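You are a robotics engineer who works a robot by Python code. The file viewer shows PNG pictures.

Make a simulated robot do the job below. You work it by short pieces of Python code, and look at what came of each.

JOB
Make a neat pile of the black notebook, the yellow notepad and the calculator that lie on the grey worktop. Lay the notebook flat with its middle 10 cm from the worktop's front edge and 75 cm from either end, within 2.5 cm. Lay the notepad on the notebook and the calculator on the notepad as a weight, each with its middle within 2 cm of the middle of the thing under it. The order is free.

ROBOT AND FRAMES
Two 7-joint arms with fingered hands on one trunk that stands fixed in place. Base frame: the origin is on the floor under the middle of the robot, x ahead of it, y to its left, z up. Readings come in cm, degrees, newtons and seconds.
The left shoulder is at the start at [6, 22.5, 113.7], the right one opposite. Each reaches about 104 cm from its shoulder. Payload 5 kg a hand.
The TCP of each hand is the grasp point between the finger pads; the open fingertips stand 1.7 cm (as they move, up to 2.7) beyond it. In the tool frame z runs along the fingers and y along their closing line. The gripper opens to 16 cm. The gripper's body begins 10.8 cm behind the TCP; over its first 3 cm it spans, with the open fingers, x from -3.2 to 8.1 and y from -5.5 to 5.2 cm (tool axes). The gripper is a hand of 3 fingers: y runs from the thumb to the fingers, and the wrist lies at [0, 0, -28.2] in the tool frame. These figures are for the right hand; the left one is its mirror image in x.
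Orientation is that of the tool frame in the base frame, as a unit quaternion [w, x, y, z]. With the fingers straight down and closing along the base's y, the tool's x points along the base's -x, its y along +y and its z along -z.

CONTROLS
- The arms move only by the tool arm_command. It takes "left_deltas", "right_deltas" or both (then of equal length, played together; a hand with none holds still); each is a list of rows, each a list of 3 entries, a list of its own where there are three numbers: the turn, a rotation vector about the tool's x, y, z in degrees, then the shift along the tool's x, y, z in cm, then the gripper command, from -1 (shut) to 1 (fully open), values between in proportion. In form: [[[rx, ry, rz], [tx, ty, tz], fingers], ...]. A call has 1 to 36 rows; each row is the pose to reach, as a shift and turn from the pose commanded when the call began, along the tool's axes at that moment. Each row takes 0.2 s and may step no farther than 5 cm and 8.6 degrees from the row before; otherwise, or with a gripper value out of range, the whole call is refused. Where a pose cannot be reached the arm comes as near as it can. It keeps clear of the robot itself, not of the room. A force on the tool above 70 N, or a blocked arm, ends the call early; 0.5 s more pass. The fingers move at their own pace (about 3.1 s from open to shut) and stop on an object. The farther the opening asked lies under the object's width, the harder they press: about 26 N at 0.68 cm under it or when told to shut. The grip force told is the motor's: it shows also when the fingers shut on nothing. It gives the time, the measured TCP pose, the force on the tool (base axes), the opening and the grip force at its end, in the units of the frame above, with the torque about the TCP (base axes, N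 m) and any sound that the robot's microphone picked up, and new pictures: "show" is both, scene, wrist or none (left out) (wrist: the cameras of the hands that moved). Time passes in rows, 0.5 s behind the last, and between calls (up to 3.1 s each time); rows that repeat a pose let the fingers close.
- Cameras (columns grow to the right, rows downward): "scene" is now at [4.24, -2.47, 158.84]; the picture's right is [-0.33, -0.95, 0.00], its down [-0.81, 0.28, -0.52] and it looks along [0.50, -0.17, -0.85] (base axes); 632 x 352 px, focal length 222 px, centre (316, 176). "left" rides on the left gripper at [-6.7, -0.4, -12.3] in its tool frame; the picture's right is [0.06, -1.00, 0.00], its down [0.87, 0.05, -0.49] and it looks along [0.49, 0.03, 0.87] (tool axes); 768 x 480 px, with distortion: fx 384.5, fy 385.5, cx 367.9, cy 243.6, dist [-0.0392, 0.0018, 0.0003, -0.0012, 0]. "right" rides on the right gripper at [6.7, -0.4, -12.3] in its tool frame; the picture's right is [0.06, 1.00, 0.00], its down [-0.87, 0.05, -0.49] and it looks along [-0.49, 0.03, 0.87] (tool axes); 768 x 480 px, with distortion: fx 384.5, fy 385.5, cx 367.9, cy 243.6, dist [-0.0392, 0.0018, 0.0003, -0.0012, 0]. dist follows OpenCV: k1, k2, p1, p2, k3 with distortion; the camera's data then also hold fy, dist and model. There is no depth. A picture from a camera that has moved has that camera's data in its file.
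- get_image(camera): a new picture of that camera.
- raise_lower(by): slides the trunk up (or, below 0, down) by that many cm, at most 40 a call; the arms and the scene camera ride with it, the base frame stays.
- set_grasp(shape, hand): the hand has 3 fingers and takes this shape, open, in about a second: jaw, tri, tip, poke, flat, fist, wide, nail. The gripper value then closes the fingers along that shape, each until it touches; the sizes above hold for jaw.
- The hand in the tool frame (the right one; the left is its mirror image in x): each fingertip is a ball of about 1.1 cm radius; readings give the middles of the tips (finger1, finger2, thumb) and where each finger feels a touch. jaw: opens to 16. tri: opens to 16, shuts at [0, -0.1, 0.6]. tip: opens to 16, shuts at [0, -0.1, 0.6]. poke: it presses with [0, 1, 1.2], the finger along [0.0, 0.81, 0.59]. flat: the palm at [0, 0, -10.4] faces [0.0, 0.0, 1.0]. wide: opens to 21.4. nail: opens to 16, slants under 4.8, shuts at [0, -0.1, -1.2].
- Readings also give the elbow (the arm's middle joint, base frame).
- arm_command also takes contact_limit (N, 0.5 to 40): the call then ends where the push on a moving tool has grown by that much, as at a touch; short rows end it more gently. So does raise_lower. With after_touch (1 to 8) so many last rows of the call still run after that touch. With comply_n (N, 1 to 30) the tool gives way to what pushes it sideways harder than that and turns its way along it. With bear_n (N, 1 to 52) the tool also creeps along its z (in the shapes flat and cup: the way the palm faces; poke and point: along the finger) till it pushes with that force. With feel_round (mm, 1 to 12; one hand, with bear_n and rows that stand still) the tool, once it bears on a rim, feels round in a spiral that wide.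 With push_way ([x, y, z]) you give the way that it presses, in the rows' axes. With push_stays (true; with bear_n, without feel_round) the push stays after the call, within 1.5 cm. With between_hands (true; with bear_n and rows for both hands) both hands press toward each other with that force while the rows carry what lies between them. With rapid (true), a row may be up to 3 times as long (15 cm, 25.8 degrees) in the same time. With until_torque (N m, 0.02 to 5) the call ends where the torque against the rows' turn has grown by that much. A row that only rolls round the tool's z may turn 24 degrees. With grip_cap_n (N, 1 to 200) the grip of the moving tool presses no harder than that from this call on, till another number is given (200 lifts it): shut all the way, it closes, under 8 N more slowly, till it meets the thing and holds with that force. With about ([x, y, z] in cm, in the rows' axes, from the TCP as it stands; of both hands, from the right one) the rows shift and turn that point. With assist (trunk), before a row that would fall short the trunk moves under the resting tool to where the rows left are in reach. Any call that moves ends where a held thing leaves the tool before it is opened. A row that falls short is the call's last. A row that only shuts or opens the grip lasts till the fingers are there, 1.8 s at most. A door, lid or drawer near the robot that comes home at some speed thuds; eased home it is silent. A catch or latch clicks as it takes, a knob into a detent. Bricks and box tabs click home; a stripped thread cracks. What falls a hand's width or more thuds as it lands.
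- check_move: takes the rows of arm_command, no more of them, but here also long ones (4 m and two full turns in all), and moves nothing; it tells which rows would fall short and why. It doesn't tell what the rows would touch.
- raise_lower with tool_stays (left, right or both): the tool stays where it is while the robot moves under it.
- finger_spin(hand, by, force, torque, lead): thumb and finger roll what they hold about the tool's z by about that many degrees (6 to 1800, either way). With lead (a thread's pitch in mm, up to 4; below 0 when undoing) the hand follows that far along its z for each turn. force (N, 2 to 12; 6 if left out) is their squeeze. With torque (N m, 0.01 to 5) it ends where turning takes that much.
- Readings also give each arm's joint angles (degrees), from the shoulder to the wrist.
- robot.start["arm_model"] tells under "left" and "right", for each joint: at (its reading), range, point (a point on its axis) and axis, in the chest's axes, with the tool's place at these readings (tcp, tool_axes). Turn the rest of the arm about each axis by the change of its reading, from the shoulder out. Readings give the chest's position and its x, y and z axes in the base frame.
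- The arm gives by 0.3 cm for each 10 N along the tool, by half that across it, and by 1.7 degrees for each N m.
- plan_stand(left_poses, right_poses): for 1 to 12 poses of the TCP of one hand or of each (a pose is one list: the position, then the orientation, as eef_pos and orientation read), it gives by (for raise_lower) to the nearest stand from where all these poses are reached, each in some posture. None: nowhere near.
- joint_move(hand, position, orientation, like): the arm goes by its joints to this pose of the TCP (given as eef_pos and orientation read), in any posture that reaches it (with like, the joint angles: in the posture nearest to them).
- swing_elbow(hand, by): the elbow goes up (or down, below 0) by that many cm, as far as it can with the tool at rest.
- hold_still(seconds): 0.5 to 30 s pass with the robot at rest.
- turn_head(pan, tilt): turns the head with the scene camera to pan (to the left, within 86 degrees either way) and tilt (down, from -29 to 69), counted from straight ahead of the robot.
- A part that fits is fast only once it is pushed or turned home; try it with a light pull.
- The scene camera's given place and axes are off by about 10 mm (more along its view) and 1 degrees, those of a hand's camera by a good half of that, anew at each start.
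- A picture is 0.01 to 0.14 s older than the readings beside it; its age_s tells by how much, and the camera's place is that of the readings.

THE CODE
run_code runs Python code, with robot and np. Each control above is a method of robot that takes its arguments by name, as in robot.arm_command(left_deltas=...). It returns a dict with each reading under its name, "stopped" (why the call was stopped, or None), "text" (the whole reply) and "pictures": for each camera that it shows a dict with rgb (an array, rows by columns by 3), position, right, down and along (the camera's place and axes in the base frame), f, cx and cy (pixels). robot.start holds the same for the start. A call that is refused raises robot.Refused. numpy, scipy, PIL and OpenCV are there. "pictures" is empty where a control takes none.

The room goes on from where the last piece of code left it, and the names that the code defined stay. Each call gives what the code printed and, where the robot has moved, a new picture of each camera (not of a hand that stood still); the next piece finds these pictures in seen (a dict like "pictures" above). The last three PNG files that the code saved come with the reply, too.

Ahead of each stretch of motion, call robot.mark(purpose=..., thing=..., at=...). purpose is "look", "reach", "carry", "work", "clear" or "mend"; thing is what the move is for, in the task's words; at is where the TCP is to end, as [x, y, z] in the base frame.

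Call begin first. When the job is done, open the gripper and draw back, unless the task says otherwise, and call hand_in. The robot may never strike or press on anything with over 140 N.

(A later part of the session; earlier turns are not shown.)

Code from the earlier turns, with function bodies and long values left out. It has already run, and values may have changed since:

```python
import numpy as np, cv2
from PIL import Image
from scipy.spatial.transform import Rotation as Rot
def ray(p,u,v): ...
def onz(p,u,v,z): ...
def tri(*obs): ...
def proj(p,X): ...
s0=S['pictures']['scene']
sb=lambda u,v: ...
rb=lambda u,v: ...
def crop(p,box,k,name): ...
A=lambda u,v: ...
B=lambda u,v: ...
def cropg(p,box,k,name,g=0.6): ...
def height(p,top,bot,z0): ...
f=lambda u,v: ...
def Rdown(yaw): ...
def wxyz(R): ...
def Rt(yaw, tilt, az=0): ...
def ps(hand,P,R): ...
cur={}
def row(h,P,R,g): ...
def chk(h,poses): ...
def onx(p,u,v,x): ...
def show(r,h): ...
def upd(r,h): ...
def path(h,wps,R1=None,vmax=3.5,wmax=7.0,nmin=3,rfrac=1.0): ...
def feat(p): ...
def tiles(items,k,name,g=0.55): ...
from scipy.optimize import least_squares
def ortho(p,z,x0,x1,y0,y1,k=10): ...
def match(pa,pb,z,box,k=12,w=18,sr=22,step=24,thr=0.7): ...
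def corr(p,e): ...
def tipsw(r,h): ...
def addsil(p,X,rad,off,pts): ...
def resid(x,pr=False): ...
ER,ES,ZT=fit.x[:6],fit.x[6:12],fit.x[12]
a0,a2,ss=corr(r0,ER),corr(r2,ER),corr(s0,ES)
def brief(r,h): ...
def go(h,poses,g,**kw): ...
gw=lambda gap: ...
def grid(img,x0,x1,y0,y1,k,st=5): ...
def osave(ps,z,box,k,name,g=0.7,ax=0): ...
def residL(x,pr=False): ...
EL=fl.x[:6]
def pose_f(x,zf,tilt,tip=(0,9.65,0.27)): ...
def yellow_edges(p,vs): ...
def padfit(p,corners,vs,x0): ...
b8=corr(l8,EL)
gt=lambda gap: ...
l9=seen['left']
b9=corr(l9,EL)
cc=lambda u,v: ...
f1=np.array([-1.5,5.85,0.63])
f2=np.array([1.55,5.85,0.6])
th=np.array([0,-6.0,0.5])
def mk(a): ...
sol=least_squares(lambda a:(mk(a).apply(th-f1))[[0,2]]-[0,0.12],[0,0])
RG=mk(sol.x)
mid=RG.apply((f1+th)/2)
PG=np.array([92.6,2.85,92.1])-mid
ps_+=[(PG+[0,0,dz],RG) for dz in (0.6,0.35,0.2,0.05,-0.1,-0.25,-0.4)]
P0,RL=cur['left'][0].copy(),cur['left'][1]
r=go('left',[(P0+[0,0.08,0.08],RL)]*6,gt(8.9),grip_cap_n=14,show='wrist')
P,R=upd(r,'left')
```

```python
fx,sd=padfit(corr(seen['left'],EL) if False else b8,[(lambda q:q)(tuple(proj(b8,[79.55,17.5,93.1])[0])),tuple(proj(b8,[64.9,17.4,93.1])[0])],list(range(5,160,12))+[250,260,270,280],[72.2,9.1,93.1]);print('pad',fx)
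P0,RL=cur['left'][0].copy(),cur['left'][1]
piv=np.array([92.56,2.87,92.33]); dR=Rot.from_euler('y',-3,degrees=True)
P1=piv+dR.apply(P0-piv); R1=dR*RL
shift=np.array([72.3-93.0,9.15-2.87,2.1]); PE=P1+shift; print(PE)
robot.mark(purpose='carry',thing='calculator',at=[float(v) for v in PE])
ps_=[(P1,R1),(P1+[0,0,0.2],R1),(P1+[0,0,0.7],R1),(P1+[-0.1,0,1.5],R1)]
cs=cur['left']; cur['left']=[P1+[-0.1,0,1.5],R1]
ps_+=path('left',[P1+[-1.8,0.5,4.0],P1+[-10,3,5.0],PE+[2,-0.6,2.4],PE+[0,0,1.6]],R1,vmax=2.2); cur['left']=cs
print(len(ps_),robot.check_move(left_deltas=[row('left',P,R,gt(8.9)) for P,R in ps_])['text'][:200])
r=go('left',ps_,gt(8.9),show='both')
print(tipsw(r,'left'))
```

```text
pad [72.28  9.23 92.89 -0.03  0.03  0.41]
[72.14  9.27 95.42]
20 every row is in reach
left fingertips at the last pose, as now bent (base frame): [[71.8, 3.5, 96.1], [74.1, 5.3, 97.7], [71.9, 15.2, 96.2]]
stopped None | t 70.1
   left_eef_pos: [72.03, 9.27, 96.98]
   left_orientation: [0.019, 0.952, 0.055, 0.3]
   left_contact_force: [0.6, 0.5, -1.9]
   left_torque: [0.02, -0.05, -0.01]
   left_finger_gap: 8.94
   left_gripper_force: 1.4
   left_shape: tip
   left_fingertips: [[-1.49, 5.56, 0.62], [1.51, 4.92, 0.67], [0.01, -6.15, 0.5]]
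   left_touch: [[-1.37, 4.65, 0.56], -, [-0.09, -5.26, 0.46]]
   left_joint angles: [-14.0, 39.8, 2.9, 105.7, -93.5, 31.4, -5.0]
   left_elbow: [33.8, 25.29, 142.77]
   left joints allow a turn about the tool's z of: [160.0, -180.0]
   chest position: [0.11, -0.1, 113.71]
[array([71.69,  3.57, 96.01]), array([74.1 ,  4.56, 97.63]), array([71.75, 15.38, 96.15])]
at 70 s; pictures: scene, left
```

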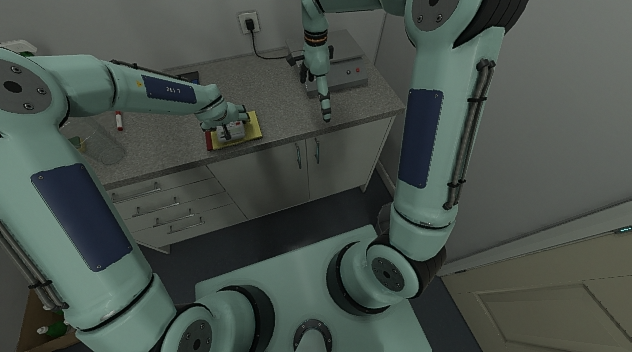

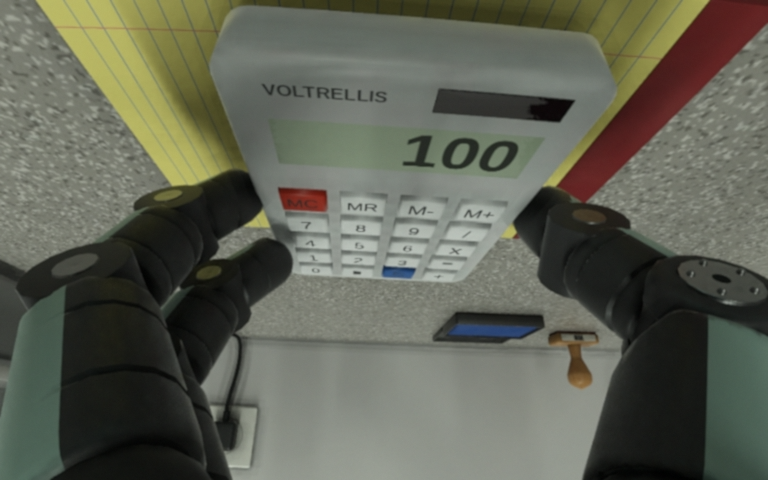

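```python
P0,RL=cur['left'][0].copy(),cur['left'][1]
piv=np.array([71.72,9.47,96.08]); ps_=[]
for a,dz in ((1,-0.3),(2,-0.65),(2.6,-0.95),(2.6,-1.2),(2.6,-1.4),(2.6,-1.55),(2.6,-1.7),(2.6,-1.85),(2.6,-2.0)):
    dR=Rot.from_euler('y',a,degrees=True); ps_.append((piv+dR.apply(P0-piv)+[0.1*a/2.6,-0.22*a/2.6,dz],dR*RL))
r=go('left',ps_,gt(8.9),contact_limit=2.5,show='both')
print(tipsw(r,'left'))
```

```text
stopped stopped in row 8 (left hand): the force on the tool changed by as much as was asked; the commanded pose now lies on the row's line, as far along as the tool got | t 72.3
   left_eef_pos: [72.33, 9.11, 95.34]
   left_orientation: [0.02, 0.958, 0.058, 0.28]
   left_contact_force: [0.0, 0.1, 1.3]
   left_torque: [-0.01, -0.01, -0.01]
   left_finger_gap: 8.94
   left_gripper_force: 2.1
   left_shape: tip
   left_fingertips: [[-1.49, 5.56, 0.62], [1.51, 4.92, 0.67], [0.01, -6.15, 0.5]]
   left_touch: [[-1.47, 4.78, 0.75], -, [-0.08, -5.22, 0.43]]
   left_joint angles: [-12.5, 41.9, 4.2, 103.3, -88.4, 31.9, -10.6]
   left_elbow: [34.93, 25.49, 141.82]
   left joints allow a turn about the tool's z of: [160.0, -310.0]
   chest position: [0.1, -0.1, 113.71]
   stopped in row 8 (left hand): the force on the tool changed by as much as was asked; the commanded pose now lies on the row's line, as far along as the tool got
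[array([71.97,  3.41, 94.42]), array([74.45,  4.41, 95.93]), array([71.99, 15.21, 94.49])]
at 72 s; pictures: scene, left
```

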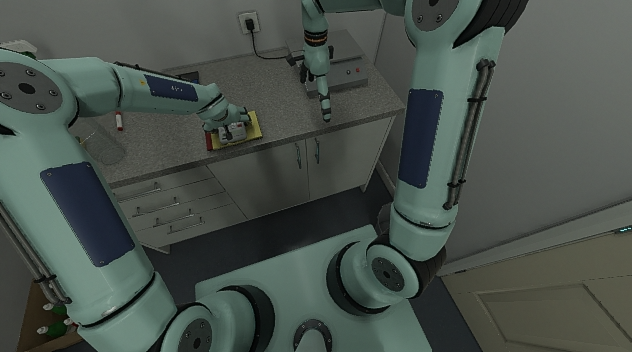

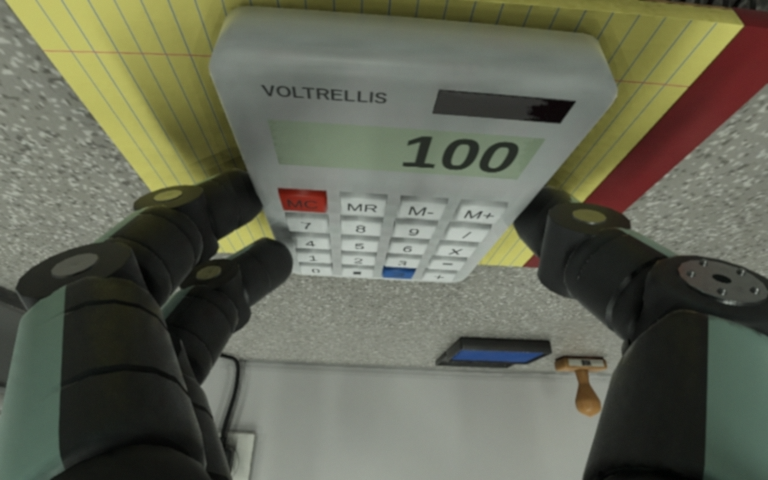

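```python
robot.mark(purpose='clear',thing='calculator',at=[60,23,112])
P0,RL=cur['left'][0].copy(),cur['left'][1]
ps_=[(P0+[0,0,0.05],RL)]*3+[(P0+d,RL) for d in ([-0.1,0,0.6],[-0.4,0,1.9])]
cs=cur['left']; cur['left']=[P0+[-0.4,0,1.9],RL]
ps_+=path('left',[P0+[-1.6,0.6,6],[66,15,108],[60,23,112]],Rt(180,8),vmax=3.8); cur['left']=cs
print(len(ps_),robot.check_move(left_deltas=[row('left',P,R,1) for P,R in ps_])['text'][:200])
r=go('left',ps_,1.0,show='both')
lf=corr(r['pictures']['left'],EL); sf=corr(r['pictures']['scene'],ES)
osave([lf,sf],93.1,(56,88,-8,26),22,'b.png',ax=1)
im=np.vstack([s0['rgb'][:240,:430],r['pictures']['scene']['rgb'][:240,:430]]); Image.fromarray((255*(im/255.)**0.75).astype(np.uint8)).resize((1290,1440),Image.BICUBIC).save('a.png')
```

```text
15 every row is in reach
left fingertips at the last pose, as now bent (base frame): [[58.6, 17.4, 111.3], [61.6, 18.1, 111.7], [60.1, 29.2, 111.7]]
stopped None | t 77.4
   left_eef_pos: [60.2, 22.92, 112.1]
   left_orientation: [-0.001, 0.997, -0.001, 0.071]
   left_contact_force: [0.3, 0.4, 0.3]
   left_torque: [0.01, 0.0, -0.02]
   left_finger_gap: 15.92
   left_gripper_force: 0.0
   left_shape: tip
   left_fingertips: [[-1.5, 9.07, 0.57], [1.51, 9.02, 0.63], [-0.1, -9.25, 0.5]]
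   left_joint angles: [4.0, 20.5, 18.0, 95.6, -52.3, 76.1, -86.7]
   left_elbow: [23.56, 34.96, 147.85]
   left joints allow a turn about the tool's z of: [90.0, -270.0]
   chest position: [0.1, -0.1, 113.71]
at 77 s; pictures: scene, left, b.png, a.png
```

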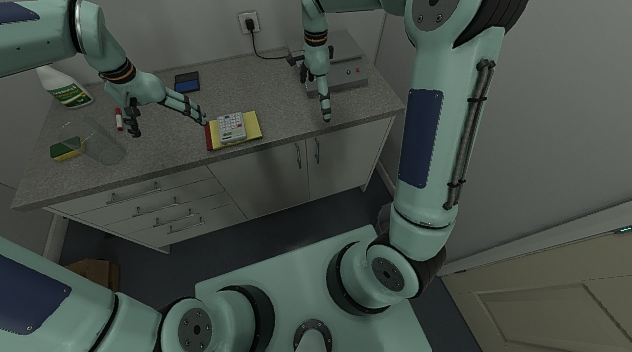

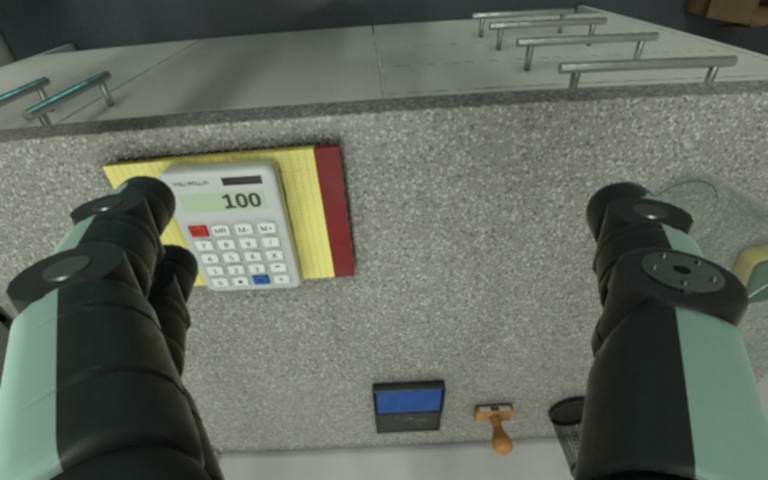

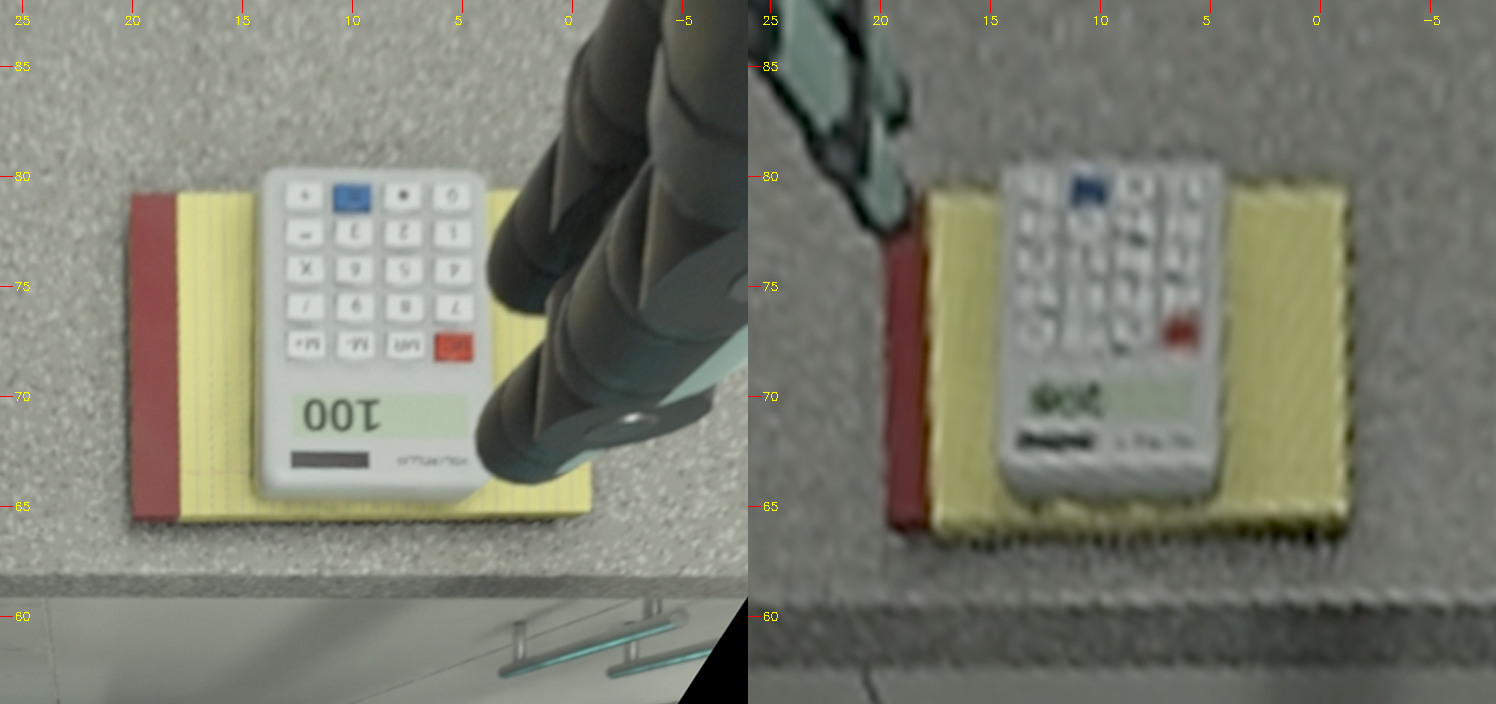

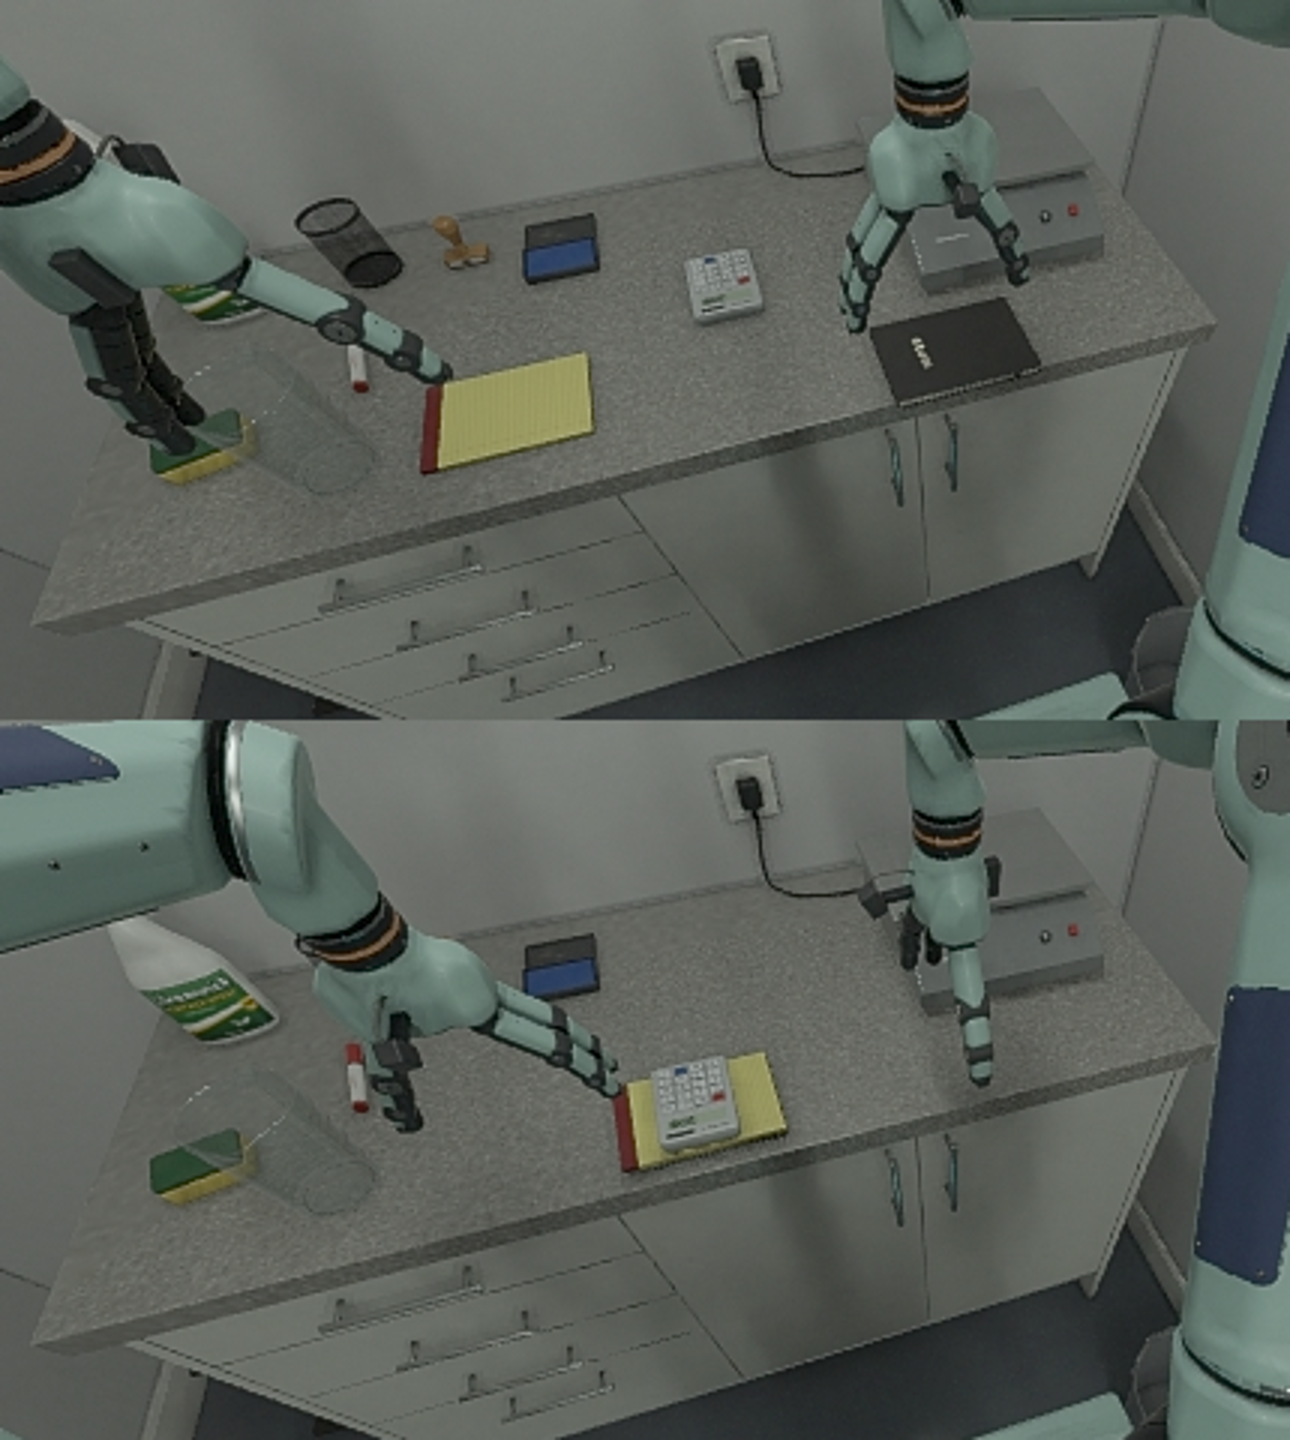

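Request:
hand_in()

```text
Handed in.
```

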